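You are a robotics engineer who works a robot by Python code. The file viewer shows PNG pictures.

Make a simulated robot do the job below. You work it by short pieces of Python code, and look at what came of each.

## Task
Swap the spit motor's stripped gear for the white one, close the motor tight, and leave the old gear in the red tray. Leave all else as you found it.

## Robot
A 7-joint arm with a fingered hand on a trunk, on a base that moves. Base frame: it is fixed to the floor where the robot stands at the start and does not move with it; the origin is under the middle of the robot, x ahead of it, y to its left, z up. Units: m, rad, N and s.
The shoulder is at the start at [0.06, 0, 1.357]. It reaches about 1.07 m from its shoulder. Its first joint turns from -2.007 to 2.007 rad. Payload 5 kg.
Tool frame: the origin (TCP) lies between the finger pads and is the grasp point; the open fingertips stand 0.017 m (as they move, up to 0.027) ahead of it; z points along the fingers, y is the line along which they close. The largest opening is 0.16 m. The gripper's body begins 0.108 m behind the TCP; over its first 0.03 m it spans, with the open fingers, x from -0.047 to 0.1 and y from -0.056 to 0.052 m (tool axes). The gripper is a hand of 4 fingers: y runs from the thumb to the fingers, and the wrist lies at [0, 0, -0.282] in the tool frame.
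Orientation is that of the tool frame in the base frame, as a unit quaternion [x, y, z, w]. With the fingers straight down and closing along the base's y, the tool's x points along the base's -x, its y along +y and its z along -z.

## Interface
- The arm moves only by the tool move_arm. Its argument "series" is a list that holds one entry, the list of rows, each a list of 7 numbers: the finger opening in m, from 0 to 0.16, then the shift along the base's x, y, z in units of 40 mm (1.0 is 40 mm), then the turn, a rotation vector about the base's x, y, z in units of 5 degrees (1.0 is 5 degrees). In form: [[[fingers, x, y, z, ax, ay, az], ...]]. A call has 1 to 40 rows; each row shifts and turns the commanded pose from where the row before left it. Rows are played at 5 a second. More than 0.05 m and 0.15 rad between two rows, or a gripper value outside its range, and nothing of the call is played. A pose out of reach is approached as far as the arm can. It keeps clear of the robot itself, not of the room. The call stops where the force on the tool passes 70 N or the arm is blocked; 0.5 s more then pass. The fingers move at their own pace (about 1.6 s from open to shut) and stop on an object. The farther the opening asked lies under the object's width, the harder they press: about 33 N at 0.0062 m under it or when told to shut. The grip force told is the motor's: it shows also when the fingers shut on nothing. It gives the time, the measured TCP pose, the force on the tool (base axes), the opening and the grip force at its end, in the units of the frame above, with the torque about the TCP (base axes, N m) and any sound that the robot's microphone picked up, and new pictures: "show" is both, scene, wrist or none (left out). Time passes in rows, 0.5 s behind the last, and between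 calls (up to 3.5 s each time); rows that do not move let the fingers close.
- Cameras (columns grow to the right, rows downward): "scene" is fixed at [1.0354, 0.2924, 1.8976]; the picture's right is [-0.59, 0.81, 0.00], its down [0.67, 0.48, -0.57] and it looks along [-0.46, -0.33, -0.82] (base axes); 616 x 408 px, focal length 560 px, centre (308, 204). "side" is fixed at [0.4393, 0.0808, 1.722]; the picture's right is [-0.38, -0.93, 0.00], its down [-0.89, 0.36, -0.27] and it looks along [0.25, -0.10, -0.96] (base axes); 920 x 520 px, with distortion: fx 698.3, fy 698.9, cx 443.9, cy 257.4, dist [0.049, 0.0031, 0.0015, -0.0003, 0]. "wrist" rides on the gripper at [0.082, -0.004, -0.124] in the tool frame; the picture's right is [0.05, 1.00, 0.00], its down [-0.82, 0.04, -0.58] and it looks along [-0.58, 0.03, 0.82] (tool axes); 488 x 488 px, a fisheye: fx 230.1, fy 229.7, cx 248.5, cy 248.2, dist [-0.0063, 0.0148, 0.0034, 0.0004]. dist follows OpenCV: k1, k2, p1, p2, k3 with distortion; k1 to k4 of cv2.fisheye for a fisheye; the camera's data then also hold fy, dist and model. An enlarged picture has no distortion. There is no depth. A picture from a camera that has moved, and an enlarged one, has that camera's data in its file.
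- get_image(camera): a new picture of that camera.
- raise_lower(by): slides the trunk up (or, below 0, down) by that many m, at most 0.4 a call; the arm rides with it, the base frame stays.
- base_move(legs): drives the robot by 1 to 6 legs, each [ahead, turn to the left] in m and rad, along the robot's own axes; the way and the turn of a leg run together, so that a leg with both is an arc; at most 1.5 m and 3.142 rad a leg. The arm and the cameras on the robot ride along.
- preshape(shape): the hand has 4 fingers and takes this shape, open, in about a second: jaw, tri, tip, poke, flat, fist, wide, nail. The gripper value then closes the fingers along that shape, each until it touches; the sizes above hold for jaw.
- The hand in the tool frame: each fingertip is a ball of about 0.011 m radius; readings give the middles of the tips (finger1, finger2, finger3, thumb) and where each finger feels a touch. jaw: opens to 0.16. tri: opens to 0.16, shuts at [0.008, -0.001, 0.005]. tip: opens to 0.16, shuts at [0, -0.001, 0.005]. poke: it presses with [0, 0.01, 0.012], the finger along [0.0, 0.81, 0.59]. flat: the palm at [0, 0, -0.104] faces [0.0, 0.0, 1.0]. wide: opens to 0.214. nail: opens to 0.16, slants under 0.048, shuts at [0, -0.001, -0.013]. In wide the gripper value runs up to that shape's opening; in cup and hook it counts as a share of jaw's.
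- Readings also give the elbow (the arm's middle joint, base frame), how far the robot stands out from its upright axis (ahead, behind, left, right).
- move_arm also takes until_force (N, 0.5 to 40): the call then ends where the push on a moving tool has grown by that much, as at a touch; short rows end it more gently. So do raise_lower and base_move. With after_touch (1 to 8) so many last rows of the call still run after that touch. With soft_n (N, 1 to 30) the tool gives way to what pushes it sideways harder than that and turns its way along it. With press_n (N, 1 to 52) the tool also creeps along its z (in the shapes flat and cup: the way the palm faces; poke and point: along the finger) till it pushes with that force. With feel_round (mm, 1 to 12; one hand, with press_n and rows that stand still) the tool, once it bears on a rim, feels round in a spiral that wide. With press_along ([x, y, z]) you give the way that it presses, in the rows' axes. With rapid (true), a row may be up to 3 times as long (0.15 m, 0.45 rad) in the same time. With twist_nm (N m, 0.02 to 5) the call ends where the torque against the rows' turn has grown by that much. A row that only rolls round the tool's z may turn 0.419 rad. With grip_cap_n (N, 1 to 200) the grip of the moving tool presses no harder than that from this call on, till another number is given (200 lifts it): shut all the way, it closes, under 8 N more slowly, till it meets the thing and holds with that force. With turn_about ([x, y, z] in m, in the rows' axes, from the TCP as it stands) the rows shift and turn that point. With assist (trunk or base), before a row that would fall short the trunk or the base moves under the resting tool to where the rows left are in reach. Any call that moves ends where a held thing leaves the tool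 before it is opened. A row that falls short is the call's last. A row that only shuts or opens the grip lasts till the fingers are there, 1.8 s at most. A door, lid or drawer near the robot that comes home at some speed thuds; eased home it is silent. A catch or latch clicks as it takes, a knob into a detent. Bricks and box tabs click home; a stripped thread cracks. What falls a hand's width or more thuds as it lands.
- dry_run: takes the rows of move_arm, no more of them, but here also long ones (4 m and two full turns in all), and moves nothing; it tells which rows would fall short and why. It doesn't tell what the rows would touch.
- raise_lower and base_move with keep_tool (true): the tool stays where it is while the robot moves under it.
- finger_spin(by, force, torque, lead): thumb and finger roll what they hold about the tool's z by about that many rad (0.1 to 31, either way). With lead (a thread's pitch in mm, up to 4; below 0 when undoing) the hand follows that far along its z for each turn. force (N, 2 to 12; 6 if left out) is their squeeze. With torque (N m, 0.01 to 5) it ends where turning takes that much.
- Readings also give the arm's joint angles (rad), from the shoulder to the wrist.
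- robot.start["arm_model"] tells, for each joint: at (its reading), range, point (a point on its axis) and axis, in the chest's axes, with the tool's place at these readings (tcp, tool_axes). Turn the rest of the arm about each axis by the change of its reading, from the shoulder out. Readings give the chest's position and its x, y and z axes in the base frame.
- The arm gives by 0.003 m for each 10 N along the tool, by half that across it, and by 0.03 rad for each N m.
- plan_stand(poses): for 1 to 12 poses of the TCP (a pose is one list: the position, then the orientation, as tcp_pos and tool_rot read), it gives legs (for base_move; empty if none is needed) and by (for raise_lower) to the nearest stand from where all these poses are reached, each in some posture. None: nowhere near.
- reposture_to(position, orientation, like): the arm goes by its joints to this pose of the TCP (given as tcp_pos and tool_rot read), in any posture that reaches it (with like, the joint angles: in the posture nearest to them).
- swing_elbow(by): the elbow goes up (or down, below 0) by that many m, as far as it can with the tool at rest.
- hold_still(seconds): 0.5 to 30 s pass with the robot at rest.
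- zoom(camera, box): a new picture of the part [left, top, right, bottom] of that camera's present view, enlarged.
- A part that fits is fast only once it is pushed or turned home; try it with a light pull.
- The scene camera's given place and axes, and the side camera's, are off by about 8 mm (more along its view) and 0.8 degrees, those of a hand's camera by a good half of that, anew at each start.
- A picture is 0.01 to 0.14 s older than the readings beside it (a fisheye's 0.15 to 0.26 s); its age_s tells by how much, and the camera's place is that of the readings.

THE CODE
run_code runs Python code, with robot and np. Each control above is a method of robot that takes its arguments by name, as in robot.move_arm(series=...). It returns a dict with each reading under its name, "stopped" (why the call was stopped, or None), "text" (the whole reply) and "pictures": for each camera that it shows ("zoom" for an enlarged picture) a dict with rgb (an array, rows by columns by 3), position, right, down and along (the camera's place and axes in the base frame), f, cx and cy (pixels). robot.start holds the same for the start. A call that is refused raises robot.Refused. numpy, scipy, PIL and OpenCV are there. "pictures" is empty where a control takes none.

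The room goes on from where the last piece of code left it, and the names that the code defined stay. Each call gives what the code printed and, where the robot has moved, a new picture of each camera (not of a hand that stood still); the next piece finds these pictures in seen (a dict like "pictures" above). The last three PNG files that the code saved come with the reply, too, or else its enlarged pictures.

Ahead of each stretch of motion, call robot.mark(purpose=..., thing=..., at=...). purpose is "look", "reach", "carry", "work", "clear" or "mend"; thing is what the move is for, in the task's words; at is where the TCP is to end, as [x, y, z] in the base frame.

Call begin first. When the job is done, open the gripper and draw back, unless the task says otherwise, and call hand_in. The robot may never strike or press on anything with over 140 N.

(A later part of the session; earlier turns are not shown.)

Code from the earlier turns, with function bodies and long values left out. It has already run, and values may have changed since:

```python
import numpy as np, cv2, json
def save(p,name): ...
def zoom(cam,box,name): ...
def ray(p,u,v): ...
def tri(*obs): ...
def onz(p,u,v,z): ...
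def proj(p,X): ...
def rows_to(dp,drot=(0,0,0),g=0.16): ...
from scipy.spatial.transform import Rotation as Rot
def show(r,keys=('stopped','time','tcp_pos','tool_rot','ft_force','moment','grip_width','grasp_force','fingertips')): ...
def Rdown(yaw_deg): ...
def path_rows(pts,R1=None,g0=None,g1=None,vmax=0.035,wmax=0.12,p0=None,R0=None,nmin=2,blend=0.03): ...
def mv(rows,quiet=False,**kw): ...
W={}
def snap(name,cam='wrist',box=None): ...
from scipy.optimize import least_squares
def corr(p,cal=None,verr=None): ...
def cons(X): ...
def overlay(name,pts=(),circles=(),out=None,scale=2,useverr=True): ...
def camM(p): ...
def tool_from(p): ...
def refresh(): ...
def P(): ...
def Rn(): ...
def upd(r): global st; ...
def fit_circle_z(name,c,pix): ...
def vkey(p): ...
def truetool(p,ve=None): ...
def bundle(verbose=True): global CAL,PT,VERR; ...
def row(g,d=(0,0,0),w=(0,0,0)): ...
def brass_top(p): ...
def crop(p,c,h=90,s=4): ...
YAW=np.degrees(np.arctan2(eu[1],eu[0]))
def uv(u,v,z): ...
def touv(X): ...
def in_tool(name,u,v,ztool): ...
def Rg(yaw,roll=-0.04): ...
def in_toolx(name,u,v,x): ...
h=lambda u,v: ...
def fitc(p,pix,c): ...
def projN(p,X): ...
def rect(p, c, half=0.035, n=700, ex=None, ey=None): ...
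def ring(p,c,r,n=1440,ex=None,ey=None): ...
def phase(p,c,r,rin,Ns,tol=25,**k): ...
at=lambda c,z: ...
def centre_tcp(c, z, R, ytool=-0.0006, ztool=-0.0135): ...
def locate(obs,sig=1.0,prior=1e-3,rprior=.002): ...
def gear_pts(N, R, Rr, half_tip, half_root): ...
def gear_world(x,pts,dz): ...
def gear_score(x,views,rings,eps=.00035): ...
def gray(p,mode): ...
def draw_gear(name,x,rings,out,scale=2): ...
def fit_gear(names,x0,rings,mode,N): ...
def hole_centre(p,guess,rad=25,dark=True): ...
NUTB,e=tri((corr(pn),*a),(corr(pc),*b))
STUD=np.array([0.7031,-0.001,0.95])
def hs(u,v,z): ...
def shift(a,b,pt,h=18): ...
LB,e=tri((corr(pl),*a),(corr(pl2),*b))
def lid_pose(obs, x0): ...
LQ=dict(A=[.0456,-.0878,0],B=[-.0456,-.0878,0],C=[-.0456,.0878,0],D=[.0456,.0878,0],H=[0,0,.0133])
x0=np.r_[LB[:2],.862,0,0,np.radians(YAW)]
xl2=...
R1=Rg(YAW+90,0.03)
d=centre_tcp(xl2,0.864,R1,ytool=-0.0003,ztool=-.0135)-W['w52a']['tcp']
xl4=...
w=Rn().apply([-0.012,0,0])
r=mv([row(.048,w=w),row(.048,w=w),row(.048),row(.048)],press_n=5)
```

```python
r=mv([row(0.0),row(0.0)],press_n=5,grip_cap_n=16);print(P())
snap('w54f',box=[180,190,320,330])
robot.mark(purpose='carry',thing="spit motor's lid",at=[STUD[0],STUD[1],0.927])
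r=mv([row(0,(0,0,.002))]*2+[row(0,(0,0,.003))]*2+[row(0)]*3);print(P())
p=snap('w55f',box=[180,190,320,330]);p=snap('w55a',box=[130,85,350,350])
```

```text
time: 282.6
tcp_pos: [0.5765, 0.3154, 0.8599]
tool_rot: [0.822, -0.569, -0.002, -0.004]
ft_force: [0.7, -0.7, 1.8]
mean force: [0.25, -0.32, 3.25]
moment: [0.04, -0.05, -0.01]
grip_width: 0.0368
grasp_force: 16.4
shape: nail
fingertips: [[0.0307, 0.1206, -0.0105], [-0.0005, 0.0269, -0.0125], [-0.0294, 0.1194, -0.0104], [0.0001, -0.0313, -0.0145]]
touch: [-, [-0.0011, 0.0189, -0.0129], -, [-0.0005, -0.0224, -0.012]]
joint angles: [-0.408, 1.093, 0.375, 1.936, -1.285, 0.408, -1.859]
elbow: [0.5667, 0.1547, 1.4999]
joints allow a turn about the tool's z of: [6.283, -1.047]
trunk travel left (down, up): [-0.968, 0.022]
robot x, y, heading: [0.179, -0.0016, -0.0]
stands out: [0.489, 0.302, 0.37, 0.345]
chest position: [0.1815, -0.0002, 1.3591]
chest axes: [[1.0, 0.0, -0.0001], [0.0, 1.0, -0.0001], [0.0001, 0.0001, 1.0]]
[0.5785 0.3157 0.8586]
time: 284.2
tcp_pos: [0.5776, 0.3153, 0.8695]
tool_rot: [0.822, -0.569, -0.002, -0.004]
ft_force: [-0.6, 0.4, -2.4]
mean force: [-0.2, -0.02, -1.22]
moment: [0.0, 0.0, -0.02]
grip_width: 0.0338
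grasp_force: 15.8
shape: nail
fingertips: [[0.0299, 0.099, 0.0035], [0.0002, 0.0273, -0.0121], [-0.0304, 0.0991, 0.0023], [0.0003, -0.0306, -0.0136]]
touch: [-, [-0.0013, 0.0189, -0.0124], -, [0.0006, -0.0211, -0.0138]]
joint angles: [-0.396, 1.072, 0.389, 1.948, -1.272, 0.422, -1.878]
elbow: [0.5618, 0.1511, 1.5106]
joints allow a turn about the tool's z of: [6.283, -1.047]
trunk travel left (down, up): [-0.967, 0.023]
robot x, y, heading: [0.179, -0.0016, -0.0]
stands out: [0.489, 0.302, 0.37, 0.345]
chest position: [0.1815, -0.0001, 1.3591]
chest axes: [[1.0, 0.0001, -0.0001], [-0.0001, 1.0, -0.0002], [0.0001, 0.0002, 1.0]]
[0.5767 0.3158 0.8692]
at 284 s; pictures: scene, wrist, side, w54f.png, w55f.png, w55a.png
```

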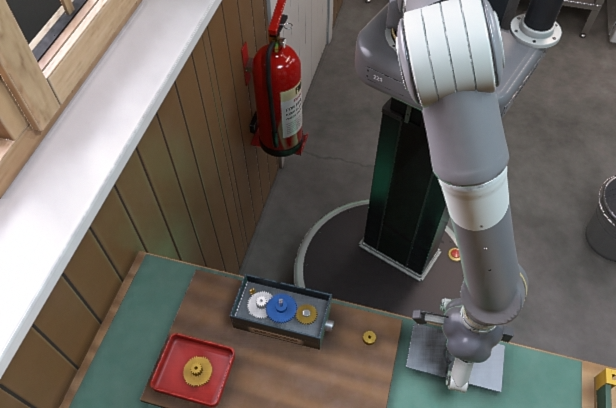

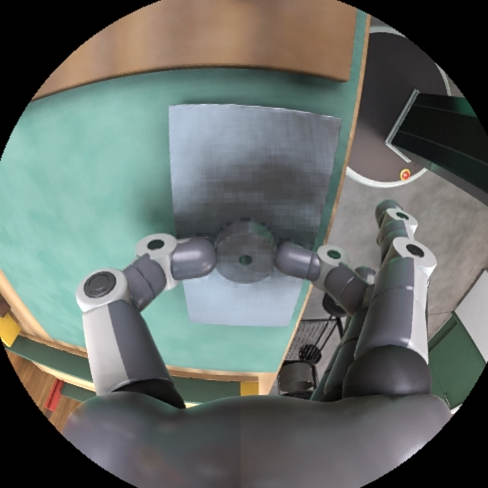

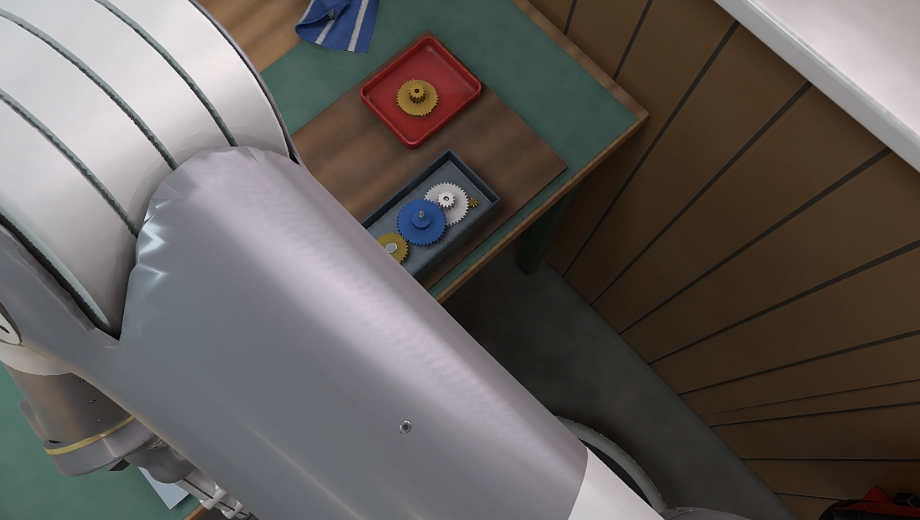

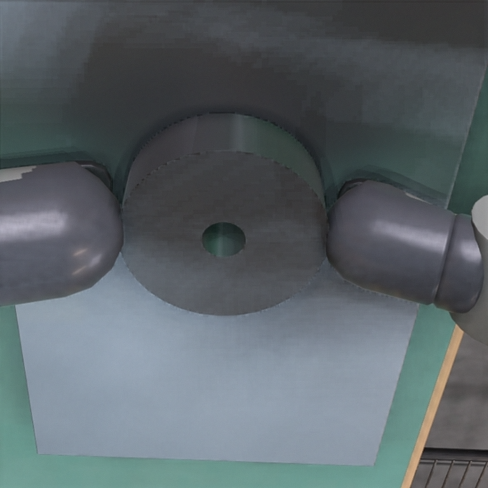

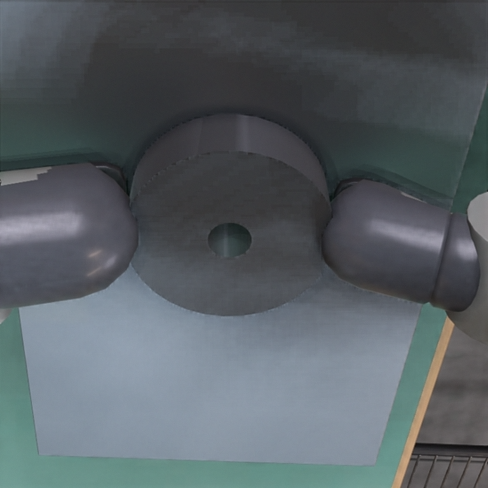

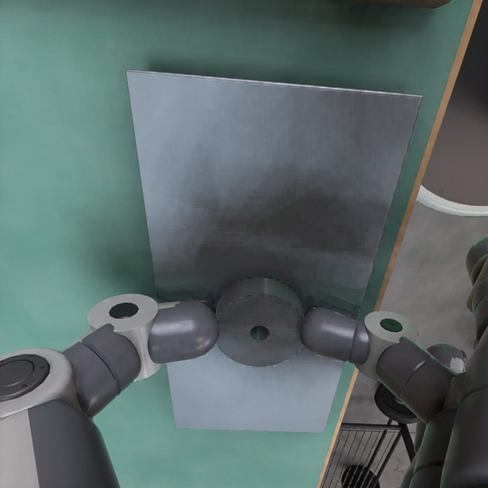

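```python
xl5=lid_pose([('w55a',LQ['A'],126,70),('w55a',LQ['B'],422,96),('w55a',LQ['C'],322,432),('w55a',LQ['D'],175,427),('w55a',LQ['H'],259,333),('w55f',LQ['H'],230,240),('w55f',LQ['C'],374,464),('w55f',LQ['D'],39,455)],x0)
lid_in_tool=Rn().inv().apply(xl5[:3]-P());print(lid_in_tool)
p0=P();off=xl5[:3]-p0
T=np.r_[STUD[:2]-off[:2],0.966]
rows=path_rows([[p0[0]+.004,p0[1]-.01,0.985],[T[0],T[1],0.985],T],None,g1=0.0,vmax=0.022,blend=0.045)
print(len(rows),robot.dry_run(series=[rows])['text'])
r=mv(rows+[row(0)]*3);print(P())
p=snap('w56f',box=[180,190,320,330]);p=snap('w56a',box=[130,85,350,350]);p=snap('sc56','scene',box=[215,255,355,365]);p=snap('sd56','side',box=[330,195,460,315])
```

```text
lid [0.577  0.3164 0.8725] tilt deg [ 0.0701 -0.9444] yaw 19.668420815020294 rms 0.4481087540468859
[-0.0004 -0.0005 -0.0033]
31 every row is in reach
fingertips at the last pose, as now bent (base frame): [[0.62, -0.064, 0.963], [0.677, -0.011, 0.978], [0.599, -0.008, 0.963], [0.731, 0.009, 0.98]]
time: 291.1
tcp_pos: [0.7021, -0.0008, 0.9659]
tool_rot: [0.822, -0.57, -0.002, 0.0]
ft_force: [-0.1, 0.4, -2.0]
mean force: [-0.06, -0.1, -1.32]
moment: [0.03, -0.04, 0.04]
grip_width: 0.0338
grasp_force: 16.2
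shape: nail
fingertips: [[0.0299, 0.099, 0.0035], [0.0002, 0.0273, -0.0121], [-0.0304, 0.0991, 0.0023], [-0.0001, -0.0313, -0.0139]]
touch: [-, [-0.0009, 0.0195, -0.0121], -, [0.0, -0.0208, -0.0138]]
joint angles: [0.473, 0.871, 0.538, 2.04, -1.093, 0.579, -2.873]
elbow: [0.5326, -0.1274, 1.5842]
joints allow a turn about the tool's z of: [6.283, -0.175]
trunk travel left (down, up): [-0.967, 0.023]
robot x, y, heading: [0.179, -0.0016, -0.0]
stands out: [0.615, 0.302, 0.345, 0.345]
chest position: [0.1816, -0.0004, 1.3591]
chest axes: [[1.0, 0.0, -0.0002], [0.0, 1.0, 0.0], [0.0002, 0.0, 1.0]]
[ 0.7045 -0.0012  0.9655]
at 291 s; pictures: scene, wrist, side, w56a.png, sc56.png, sd56.png
```

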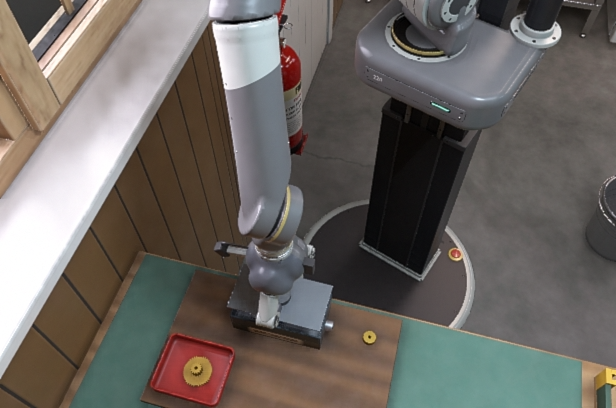

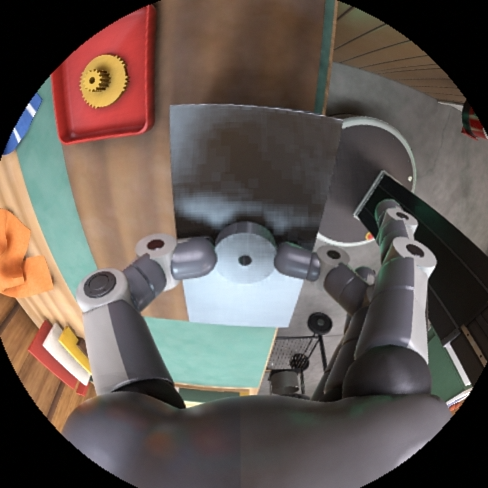

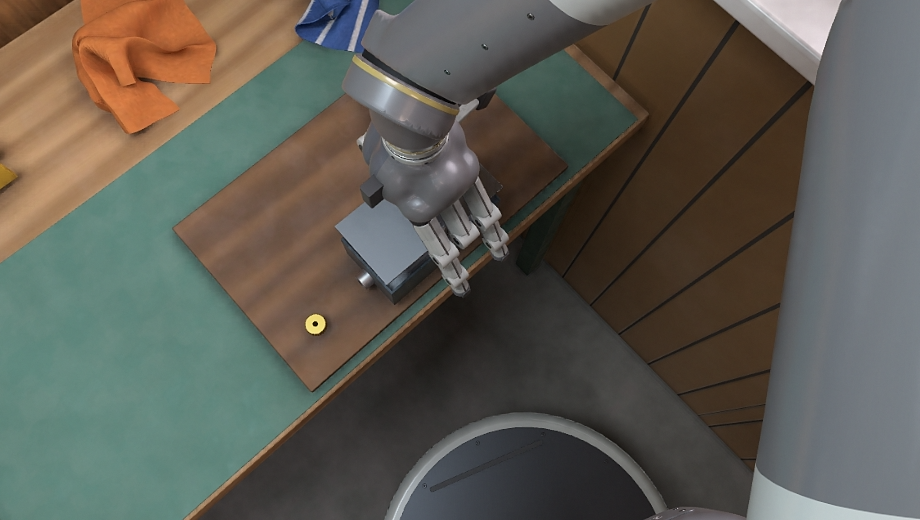

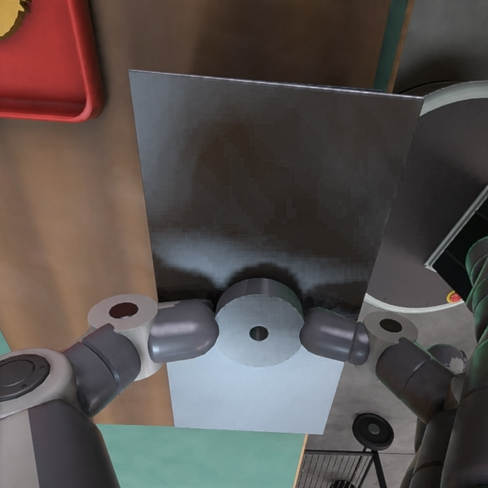

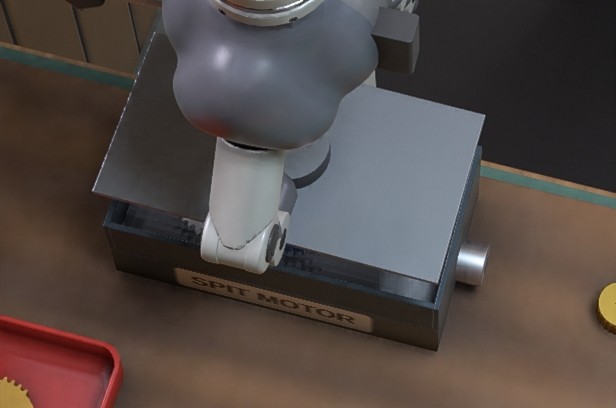

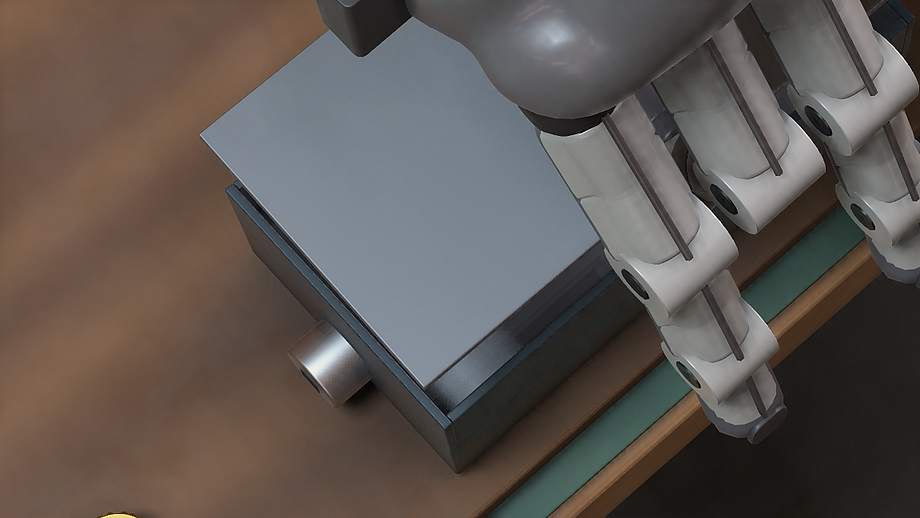

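```python
x0h=np.r_[STUD[:2],.9262,0,0,np.radians(YAW)]
print('housing');xh=lid_pose([('f_sd2',LQ['B'],823,125),('f_sd2',LQ['D'],-0.5,331),('sd56',LQ['D'],226,189),('sd56',LQ['C'],450,426),('sc21',LQ['A'],105,224),('sc21',LQ['B'],162,71),('sc21',LQ['C'],482,146),('sc21',LQ['D'],438,309),('f_sd',LQ['B'],721,226)][:1]+[('sd56',LQ['D'],226,189),('sd56',LQ['C'],450,426),('sc21',LQ['A'],105,224),('sc21',LQ['B'],162,71),('sc21',LQ['C'],482,146),('sc21',LQ['D'],438,309),('f_sd',LQ['B'],721,226)],x0h)
print('lid, fixed cameras');xf=lid_pose([('sd56',LQ['D'],200,134),('sd56',LQ['C'],426,388),('sc56',LQ['A'],92,190),('sc56',LQ['C'],485,115),('sc56',LQ['D'],439,281)],np.r_[STUD[:2],.969,0,0,np.radians(YAW)])
print('lid, hand camera');xw=lid_pose([('w56a',LQ['A'],129,70),('w56a',LQ['B'],424,97),('w56a',LQ['C'],323,434),('w56a',LQ['D'],174,427),('w56a',LQ['H'],259,333)],xf)
```

```text
housing
lid [ 0.7031 -0.0014  0.9261] tilt deg [ 0.9075 -0.5687] yaw 20.414740729658842 rms 1.5113679709706775
lid, fixed cameras
lid [ 0.7041 -0.0005  0.9681] tilt deg [ 0.2794 -0.768 ] yaw 19.531316418814757 rms 0.39916315364027893
lid, hand camera
lid [ 0.7048 -0.0005  0.9689] tilt deg [-0.3119  0.4868] yaw 19.22745044652363 rms 0.47007040108435727
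at 291 s; pictures: none, as the robot has not moved
```

```python
robot.mark(purpose='work',thing="spit motor's lid",at=[STUD[0],STUD[1],0.927])
rows=[row(0,(-.001,-.0005,-.004),(0,0,np.radians(.75)))]+[row(0,(0,0,-.004))]*2+[row(0,(0,0,-.003))]*6+[row(0,(0,0,-.0015))]*9
r=mv(rows,until_force=4);print(P())
p=snap('w57f',box=[180,190,320,330]);p=snap('sc57','scene',box=[215,255,355,365]);p=snap('sd57','side',box=[330,195,460,315])
```

```text
time: 294.9
tcp_pos: [0.7021, -0.0021, 0.9272]
tool_rot: [0.825, -0.565, -0.002, -0.001]
ft_force: [-0.9, -0.6, -1.5]
moment: [0.03, -0.03, 0.02]
grip_width: 0.0339
grasp_force: 16.3
shape: nail
fingertips: [[0.0299, 0.099, 0.0035], [0.0002, 0.0273, -0.0121], [-0.0304, 0.0991, 0.0023], [-0.0001, -0.0313, -0.0139]]
touch: [-, [-0.0014, 0.0192, -0.0118], -, [0.0, -0.0213, -0.0138]]
joint angles: [0.421, 0.946, 0.469, 2.009, -1.147, 0.513, -2.803]
elbow: [0.5548, -0.1188, 1.5569]
joints allow a turn about the tool's z of: [6.283, -0.175]
trunk travel left (down, up): [-0.968, 0.022]
robot x, y, heading: [0.179, -0.0016, -0.0]
stands out: [0.614, 0.302, 0.345, 0.345]
chest position: [0.1815, -0.0004, 1.3591]
chest axes: [[1.0, 0.0001, -0.0001], [-0.0001, 1.0, 0.0], [0.0001, 0.0, 1.0]]
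stopped in row 17: the force on the tool changed by as much as was asked; the commanded pose now lies on the row's line, as far along as the tool got
[ 0.7027 -0.001   0.9268]
at 295 s; pictures: scene, wrist, side, w57f.png, sc57.png, sd57.png
```

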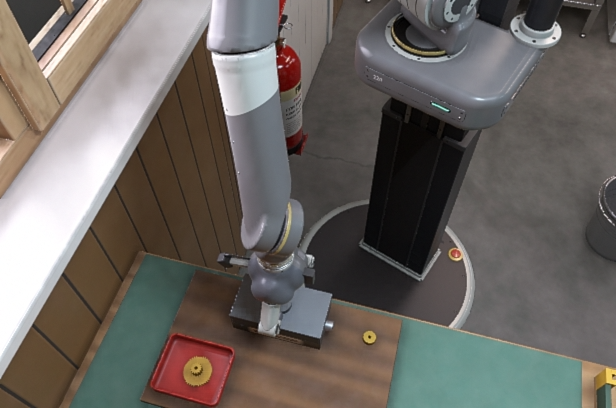

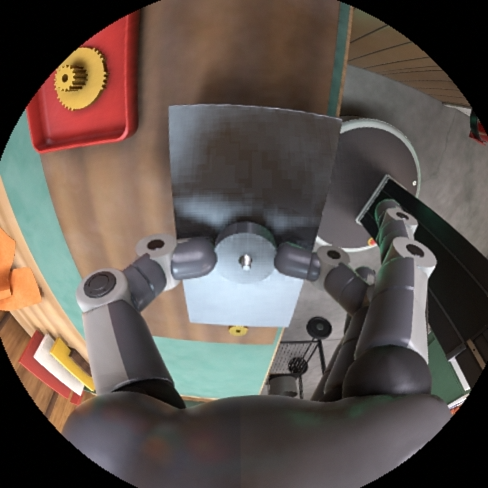

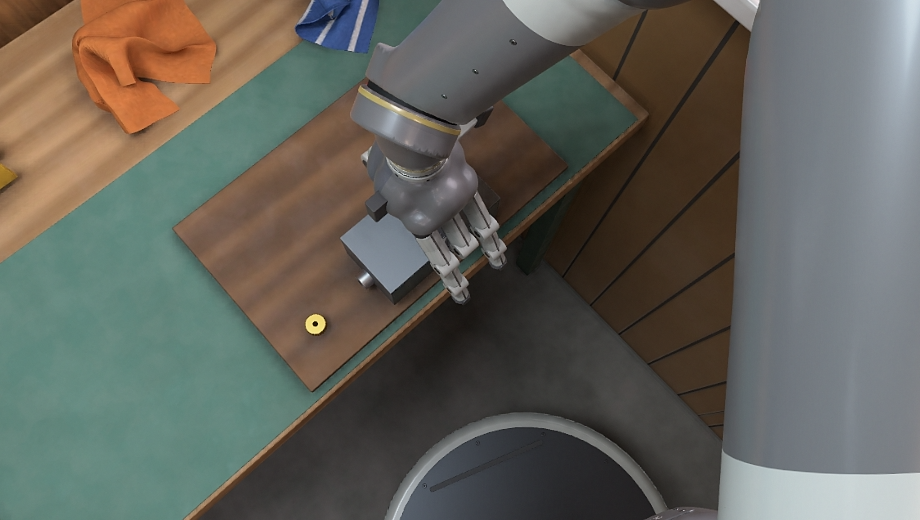

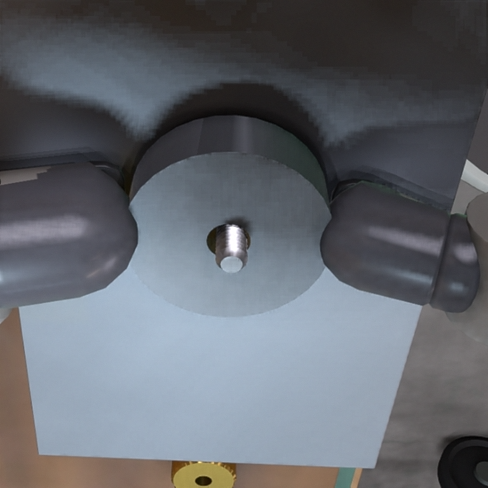

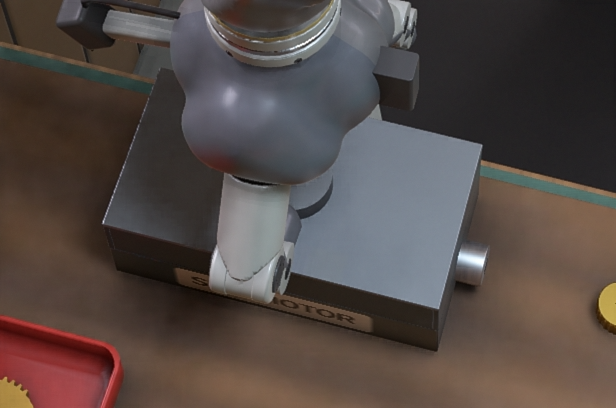

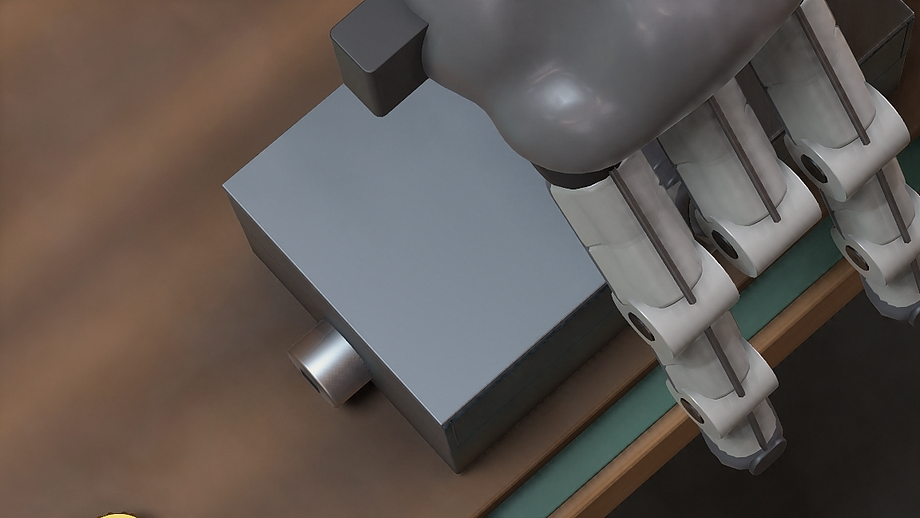

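```python
xf=lid_pose([('sd57',LQ['D'],222,185),('sd57',LQ['C'],443,424),('sc57',LQ['A'],102,223),('sc57',LQ['C'],481,145),('sc57',LQ['D'],439,309),('sc57',LQ['B'],160,68)],np.r_[STUD[:2],.929,0,0,np.radians(YAW)])
robot.mark(purpose='clear',thing="spit motor's lid",at=list(P()+[0,0,.04]))
r=mv([row(.048)],quiet=True);print(r['grip_width'],r['ft_force'])
robot.mark(purpose='reach',thing="spit motor's nut",at=[NUTB[0],NUTB[1],0.864])
p0=P()
rows=path_rows([[p0[0],p0[1],0.975],[NUTB[0],NUTB[1],0.97],[NUTB[0],NUTB[1],0.888]],Rg(100,-0.01),g0=0.048,g1=0.036,vmax=0.03,blend=0.03)
print(robot.dry_run(series=[rows])['text'])
r=mv(rows+[row(.036)]*2);print(P())
p=snap('w58f',box=[180,175,320,315]);p=snap('sc58','scene',box=[215,255,355,365])
```

```text
lid [ 0.7038 -0.0008  0.9298] tilt deg [-0.2002 -0.3956] yaw 20.323524014067743 rms 0.509693851249006
0.0489 [-0.1, -1.3, 0.2]
every row is in reach
fingertips at the last pose, as now bent (base frame): [[0.526, 0.111, 0.903], [0.608, 0.156, 0.901], [0.516, 0.17, 0.903], [0.678, 0.169, 0.902]]
time: 299.8
tcp_pos: [0.6429, 0.1624, 0.8886]
tool_rot: [0.767, -0.641, -0.002, 0.003]
ft_force: [0.9, -0.1, -0.4]
mean force: [-0.27, -0.47, 0.12]
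moment: [-0.01, 0.02, -0.02]
grip_width: 0.0366
grasp_force: 0.0
shape: nail
fingertips: [[0.0293, 0.122, -0.0125], [0.0, 0.0279, -0.0122], [-0.0304, 0.1251, -0.0153], [0.0001, -0.0307, -0.0131]]
joint angles: [-0.073, 0.986, 0.332, 2.047, -1.203, 0.358, -2.054]
elbow: [0.5828, 0.0387, 1.5407]
joints allow a turn about the tool's z of: [6.283, -1.047]
trunk travel left (down, up): [-0.968, 0.022]
robot x, y, heading: [0.179, -0.0016, -0.0]
stands out: [0.556, 0.302, 0.345, 0.345]
chest position: [0.1815, -0.0004, 1.3591]
chest axes: [[1.0, 0.0001, -0.0001], [-0.0001, 1.0, 0.0], [0.0001, 0.0, 1.0]]
[0.6433 0.1621 0.8887]
at 300 s; pictures: scene, wrist, side, w58f.png, sc58.png
```

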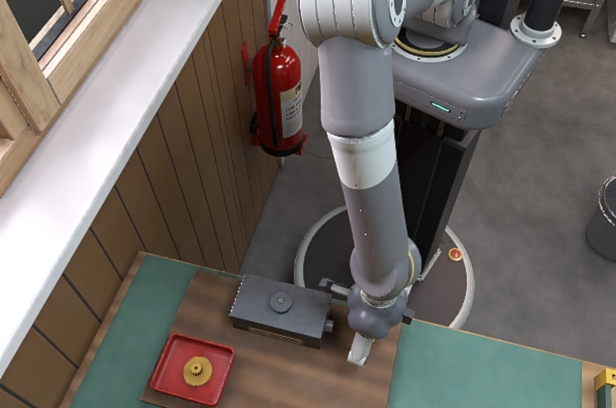

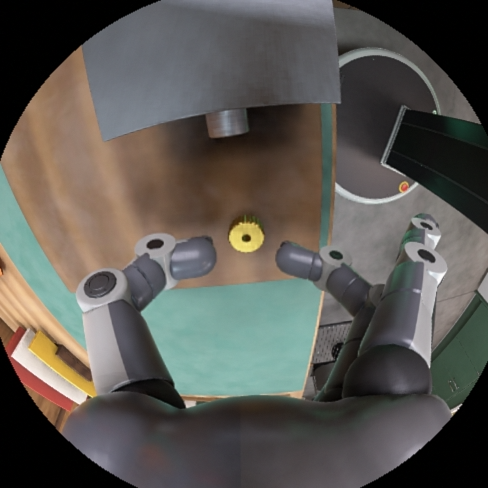

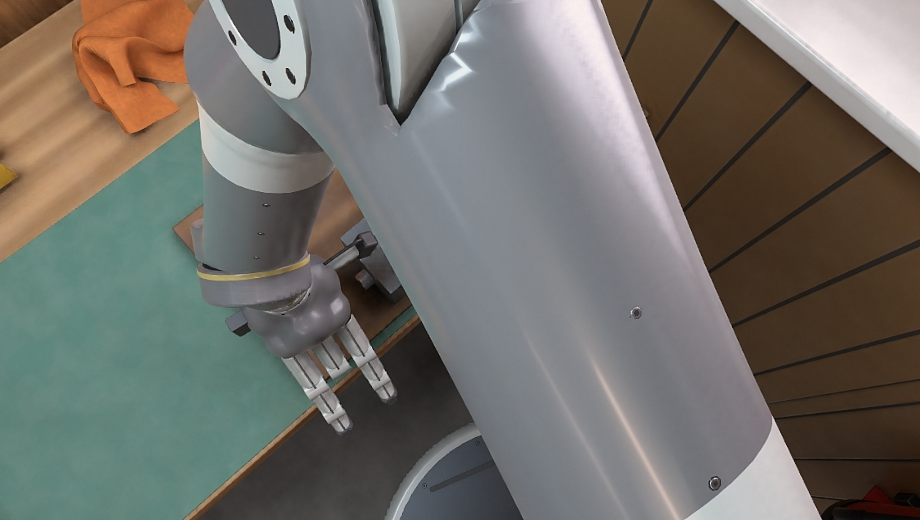

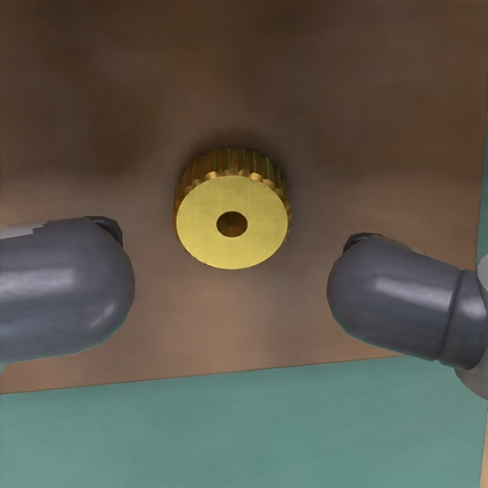

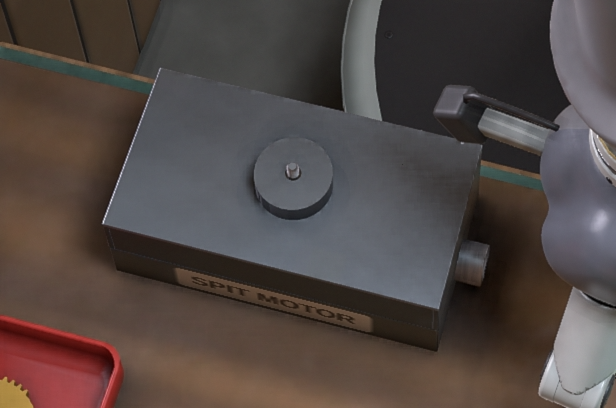

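```python
NB=np.r_[NUTB[:2],0.8778]
Pt,Rt=locate([('w58f',NB,232,224)],prior=1.5e-3);print(Pt)
T=centre_tcp(NB,0.870,Rt,ytool=-0.0003,ztool=-.0135);print(T-Pt)
r=mv(path_rows([P()+T-Pt],None,g1=0.036,vmax=0.008)+[row(.036,(0,0,-.0015))]*6,until_force=2.5);print(P())
p=snap('w59f',box=[180,190,320,330])
```

```text
pose err [-0.0004 -0.0007 -0.0003 -0.      0.      0.    ] resid [ 0.1 -0.1]
[0.6429 0.1614 0.8883]
[-0.001   0.0017 -0.0183]
time: 302.4
tcp_pos: [0.6395, 0.1639, 0.8635]
tool_rot: [0.767, -0.641, -0.001, 0.002]
ft_force: [1.8, -0.2, -0.4]
moment: [0.01, 0.01, -0.02]
grip_width: 0.0371
grasp_force: 0.0
shape: nail
fingertips: [[0.0293, 0.122, -0.0125], [-0.0005, 0.0285, -0.012], [-0.0304, 0.1251, -0.0153], [0.0001, -0.0307, -0.0131]]
touch: [-, -, -, [0.0, -0.0307, -0.0009]]
joint angles: [-0.122, 1.042, 0.283, 2.014, -1.23, 0.309, -1.988]
elbow: [0.5904, 0.0534, 1.5244]
joints allow a turn about the tool's z of: [6.283, -1.047]
trunk travel left (down, up): [-0.968, 0.022]
robot x, y, heading: [0.179, -0.0016, -0.0]
stands out: [0.555, 0.302, 0.345, 0.345]
chest position: [0.1814, -0.0003, 1.3591]
chest axes: [[1.0, 0.0001, 0.0], [-0.0001, 1.0, -0.0001], [0.0, 0.0001, 1.0]]
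stopped in row 10: the force on the tool changed by as much as was asked; the commanded pose now lies on the row's line, as far along as the tool got
[0.6421 0.1645 0.8632]
at 302 s; pictures: scene, wrist, side, w59f.png
```

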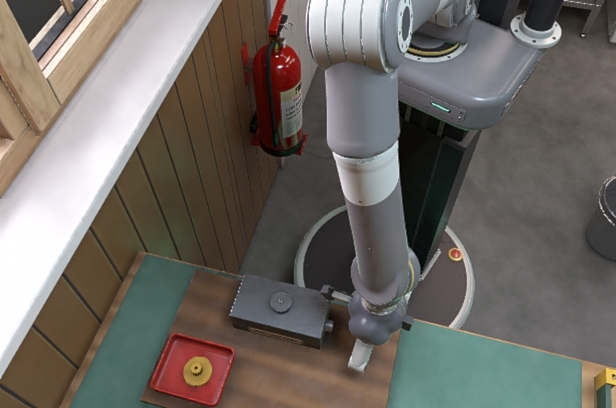

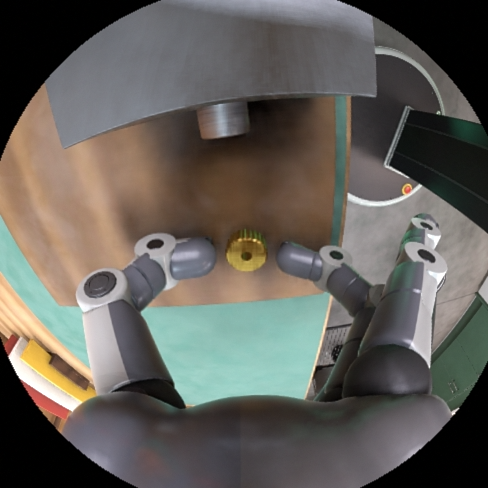

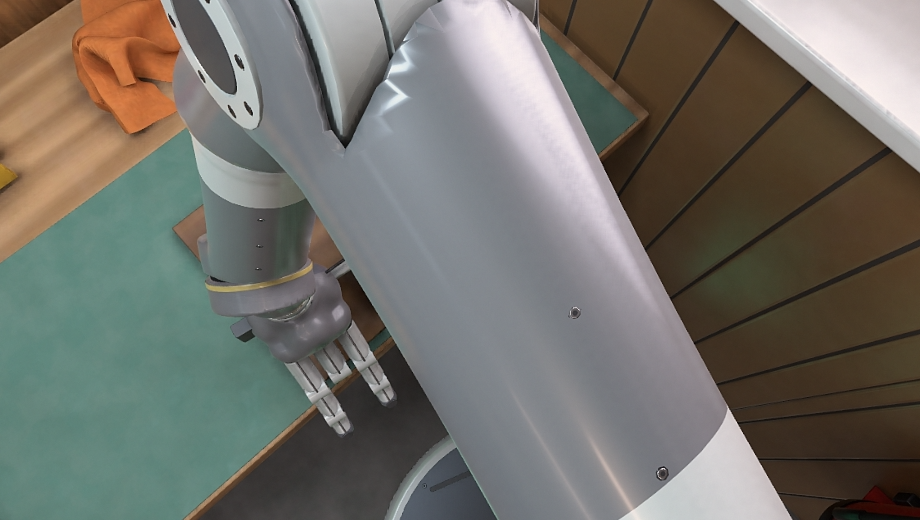

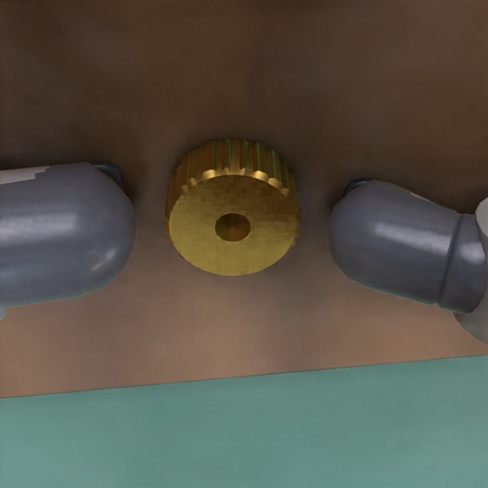

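```python
c=in_tool('w59f',232.5,227,-0.0133);print(c)
tx=Rn().apply([1,0,0]);tx[2]=0
r=mv([row(.036,c[0]*tx),row(.036),row(.036)],press_n=3,quiet=True);print(P(),r['ft_force'],r.get('touch'))
r=mv([row(0.0),row(0.0)],press_n=3,grip_cap_n=5);print(P())
snap('w60f',box=[180,190,320,330])
robot.mark(purpose='carry',thing="spit motor's nut",at=[STUD[0],STUD[1],0.946])
r=mv([row(0,(0,0,.003)),row(0,(0,0,.005)),row(0,(0,0,.008)),row(0)]);print(P())
p=snap('w61f',box=[180,190,320,330])
```

```text
[ 0.0001  0.0001 -0.0133]
[0.6418 0.1644 0.863 ] [0.8, 0.6, 2.4] [None, [-0.0014, 0.0219, -0.0012], None, [0.0, -0.0306, -0.001]]
time: 304.1
tcp_pos: [0.6391, 0.1636, 0.8632]
tool_rot: [0.767, -0.641, -0.001, 0.002]
ft_force: [0.9, -0.4, 4.5]
mean force: [1.15, 0.45, 2.76]
moment: [-0.02, -0.01, -0.03]
grip_width: 0.022
grasp_force: 5.3
shape: nail
fingertips: [[0.0302, 0.1207, -0.0107], [-0.0001, 0.0196, -0.0118], [-0.0304, 0.1251, -0.0153], [-0.0003, -0.026, -0.0142]]
touch: [-, [0.0006, 0.0141, -0.0068], -, [-0.0004, -0.0216, -0.0075]]
joint angles: [-0.126, 1.04, 0.278, 2.016, -1.234, 0.304, -1.981]
elbow: [0.5888, 0.0514, 1.5193]
joints allow a turn about the tool's z of: [6.283, -1.047]
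trunk travel left (down, up): [-0.968, 0.022]
robot x, y, heading: [0.179, -0.0016, -0.0]
stands out: [0.552, 0.302, 0.345, 0.345]
chest position: [0.1812, -0.0003, 1.3592]
chest axes: [[1.0, 0.0, 0.0001], [0.0, 1.0, 0.0], [-0.0001, 0.0, 1.0]]
[0.6417 0.1641 0.8629]
time: 305.4
tcp_pos: [0.6391, 0.1645, 0.8772]
tool_rot: [0.768, -0.641, -0.002, 0.003]
ft_force: [-0.6, 0.0, -0.2]
moment: [0.03, 0.0, -0.02]
grip_width: 0.0205
grasp_force: 5.2
shape: nail
fingertips: [[0.0293, 0.1016, 0.0008], [-0.0003, 0.0193, -0.0118], [-0.0299, 0.1068, -0.0006], [0.0003, -0.0251, -0.014]]
touch: [-, [-0.0006, 0.0109, -0.0121], -, [0.0006, -0.015, -0.0129]]
joint angles: [-0.099, 1.009, 0.309, 2.035, -1.216, 0.335, -2.019]
elbow: [0.5833, 0.0466, 1.5324]
joints allow a turn about the tool's z of: [6.283, -1.047]
trunk travel left (down, up): [-0.968, 0.022]
robot x, y, heading: [0.179, -0.0016, -0.0]
stands out: [0.552, 0.302, 0.345, 0.345]
chest position: [0.1815, -0.0002, 1.3591]
chest axes: [[1.0, 0.0001, -0.0001], [-0.0001, 1.0, -0.0001], [0.0001, 0.0001, 1.0]]
[0.6419 0.1647 0.8772]
at 305 s; pictures: scene, wrist, side, w60f.png, w61f.png
```

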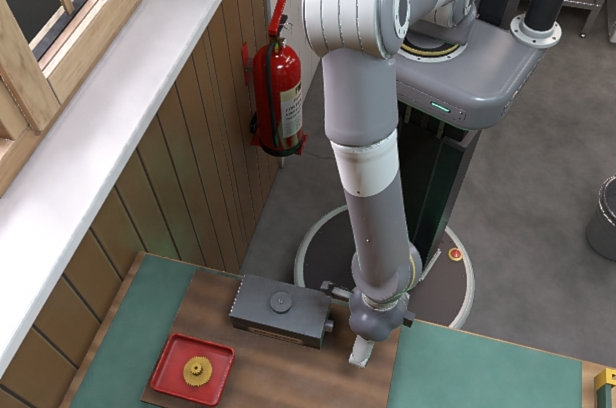

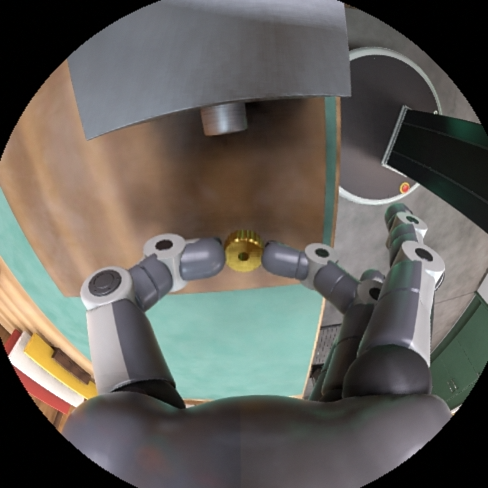

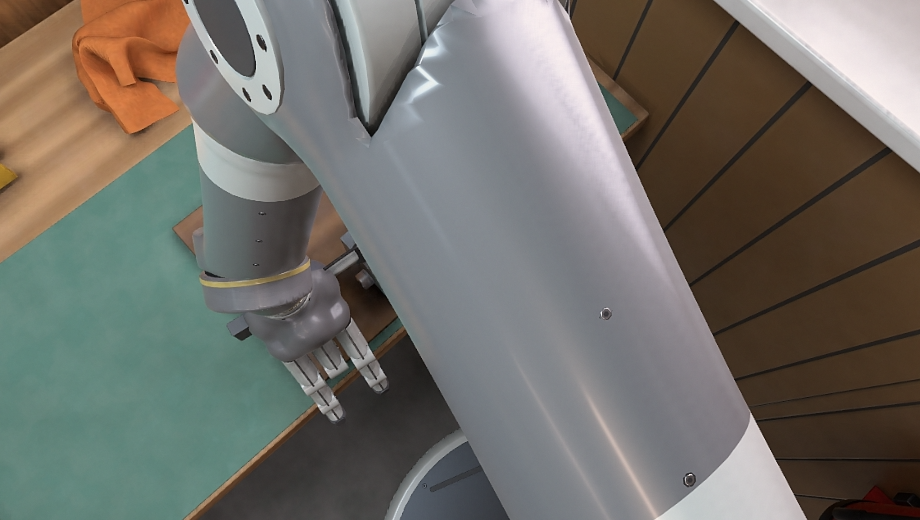

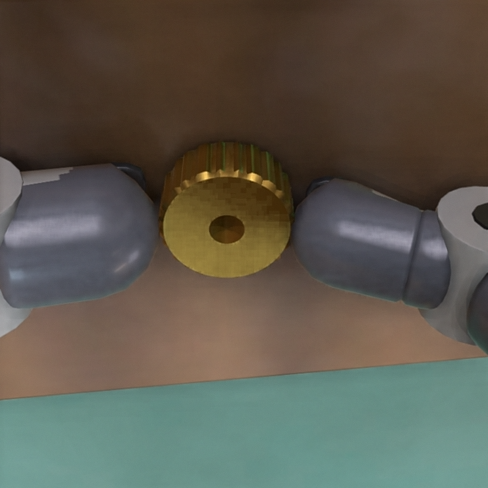

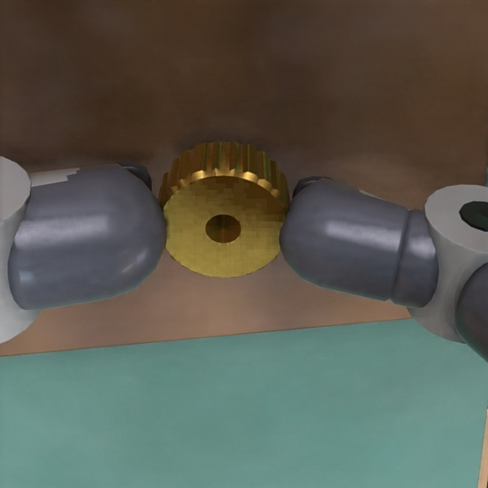

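```python
nut_t=in_tool('w61f',223,228.5,-0.0137);print(nut_t)
R1=Rg(100,-0.005);o=R1.apply(nut_t)
T=np.r_[STUD[:2]-o[:2],0.9545]
p0=P()
rows=path_rows([[p0[0],p0[1],0.975],[T[0],T[1],0.975],T],R1,g1=0.0,vmax=0.024,blend=0.025)
print(len(rows),robot.dry_run(series=[rows])['text'])
r=mv(rows+[row(0)]*3);print(P())
p=snap('w62f',box=[180,175,320,315]);p=snap('sc62','scene',box=[245,270,325,326]);p=snap('w62a',box=[140,85,340,320])
```

```text
[-0.0001 -0.0017 -0.0137]
18 every row is in reach
fingertips at the last pose, as now bent (base frame): [[0.604, -0.05, 0.955], [0.681, -0.005, 0.968], [0.59, 0.009, 0.956], [0.724, 0.002, 0.969]]
time: 309.7
tcp_pos: [0.6998, -0.0025, 0.9554]
tool_rot: [0.768, -0.641, -0.002, 0.003]
ft_force: [-0.3, -0.7, -0.1]
mean force: [0.06, 0.01, -0.42]
moment: [-0.03, -0.01, 0.01]
grip_width: 0.0203
grasp_force: 4.8
shape: nail
fingertips: [[0.0296, 0.1003, 0.0023], [-0.0003, 0.0193, -0.0118], [-0.0299, 0.1068, -0.0006], [0.0003, -0.0251, -0.014]]
touch: [-, [0.0005, 0.0103, -0.0126], -, [-0.0001, -0.0154, -0.013]]
joint angles: [0.433, 0.878, 0.49, 2.037, -1.073, 0.546, -2.683]
elbow: [0.5415, -0.1184, 1.5778]
joints allow a turn about the tool's z of: [6.283, -0.349]
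trunk travel left (down, up): [-0.968, 0.022]
robot x, y, heading: [0.179, -0.0016, -0.0]
stands out: [0.611, 0.302, 0.345, 0.345]
chest position: [0.1815, -0.0004, 1.3591]
chest axes: [[1.0, 0.0, -0.0001], [0.0, 1.0, 0.0], [0.0001, 0.0, 1.0]]
[ 0.7019 -0.0016  0.9545]
at 310 s; pictures: scene, wrist, side, w62f.png, sc62.png, w62a.png
```

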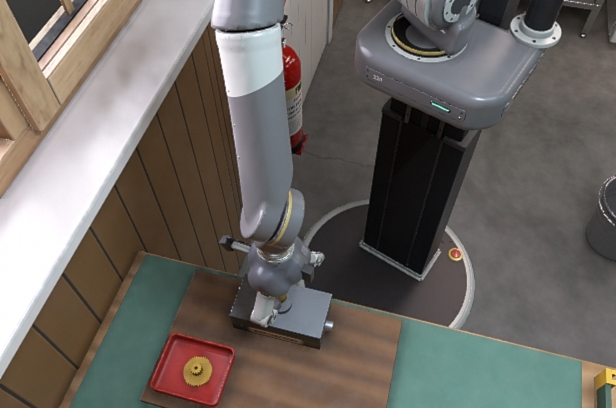

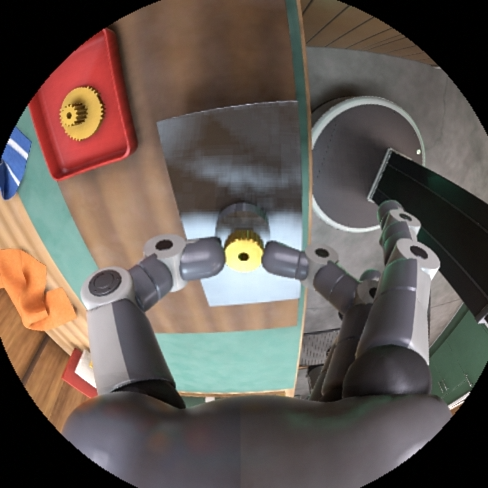

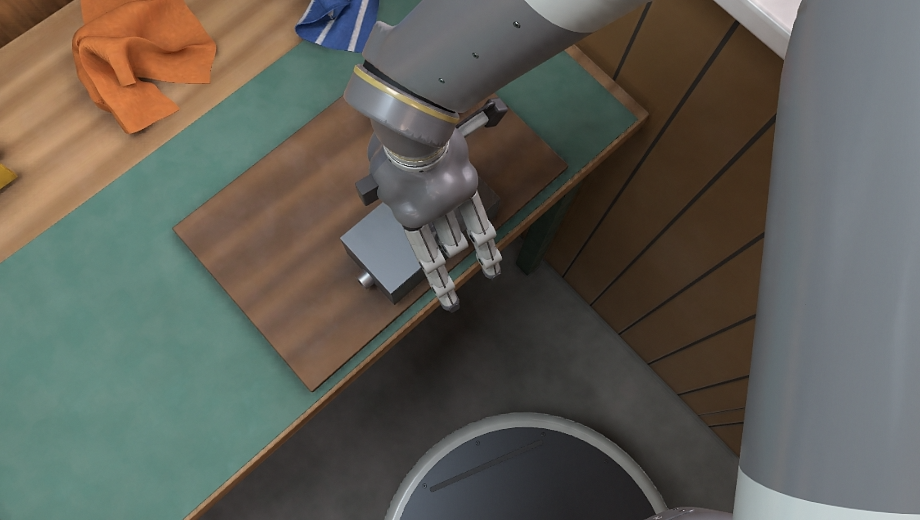

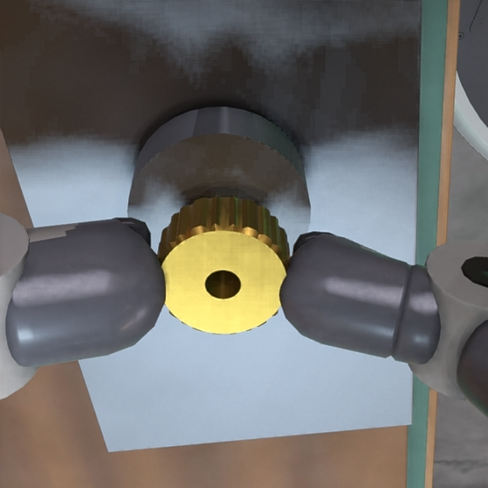

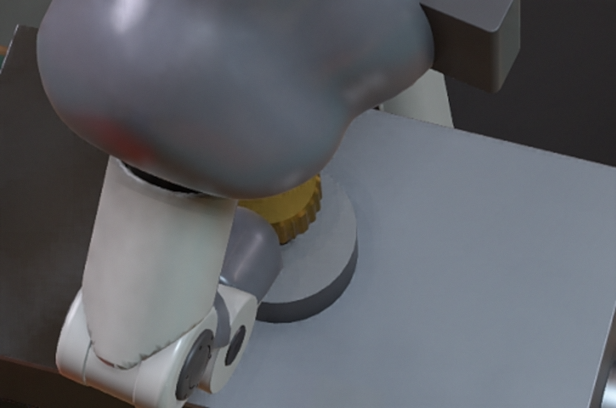

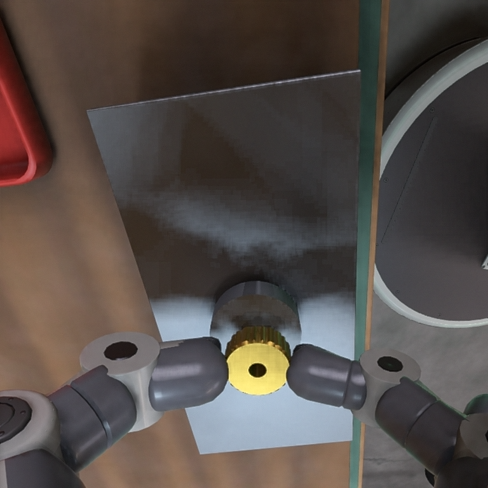

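```python
print('stud',onz(corr(W['sc58']),292.5,167,.95))
Ll=np.r_[xf[:2],.9292];Rl=Rot.from_rotvec([0,0,xf[5]]);LW={k:Ll+Rl.apply(v) for k,v in LQ.items()}
print([proj(corr(W['sc58']),LW[k]) for k in 'ABD'])
Pt,Rt=locate([('w62a',LW['A'],87,109),('w62a',LW['B'],360,70),('w62f',LW['D'],108,451),('w62f',LW['C'],411,425)],prior=1.5e-3);print(Pt)
Nn=Pt+Rt.apply(in_tool('w62f',223,284.5,-0.0137));print('nut top',Nn,Nn-STUD)
overlay('sc62',[Nn],[(Nn,.012,[0,0,1]),(Nn-[0,0,.012],.013,[0,0,1]),(LW['H'],.02,[0,0,1])],out='o1.png')
overlay('w62f',[Nn,STUD],[(Nn,.012,[0,0,1]),(LW['H'],.02,[0,0,1])],out='o2.png')
```

```text
stud [ 0.7037 -0.0006  0.95  ]
[array([102.079 , 224.3848]), array([159.1778,  68.7109]), array([438.756 , 308.5153])]
pose err [-0.0007 -0.0001 -0.0005  0.0002 -0.0006  0.0036] resid [-0.3  0.6 -0.7 -0.6  0.9  0.7  0.2 -0.7]
[ 0.7012 -0.0017  0.954 ]
nut top [ 0.7028 -0.0013  0.9677] [-0.0003 -0.0003  0.0177]
at 310 s; pictures: o1.png, o2.png
```

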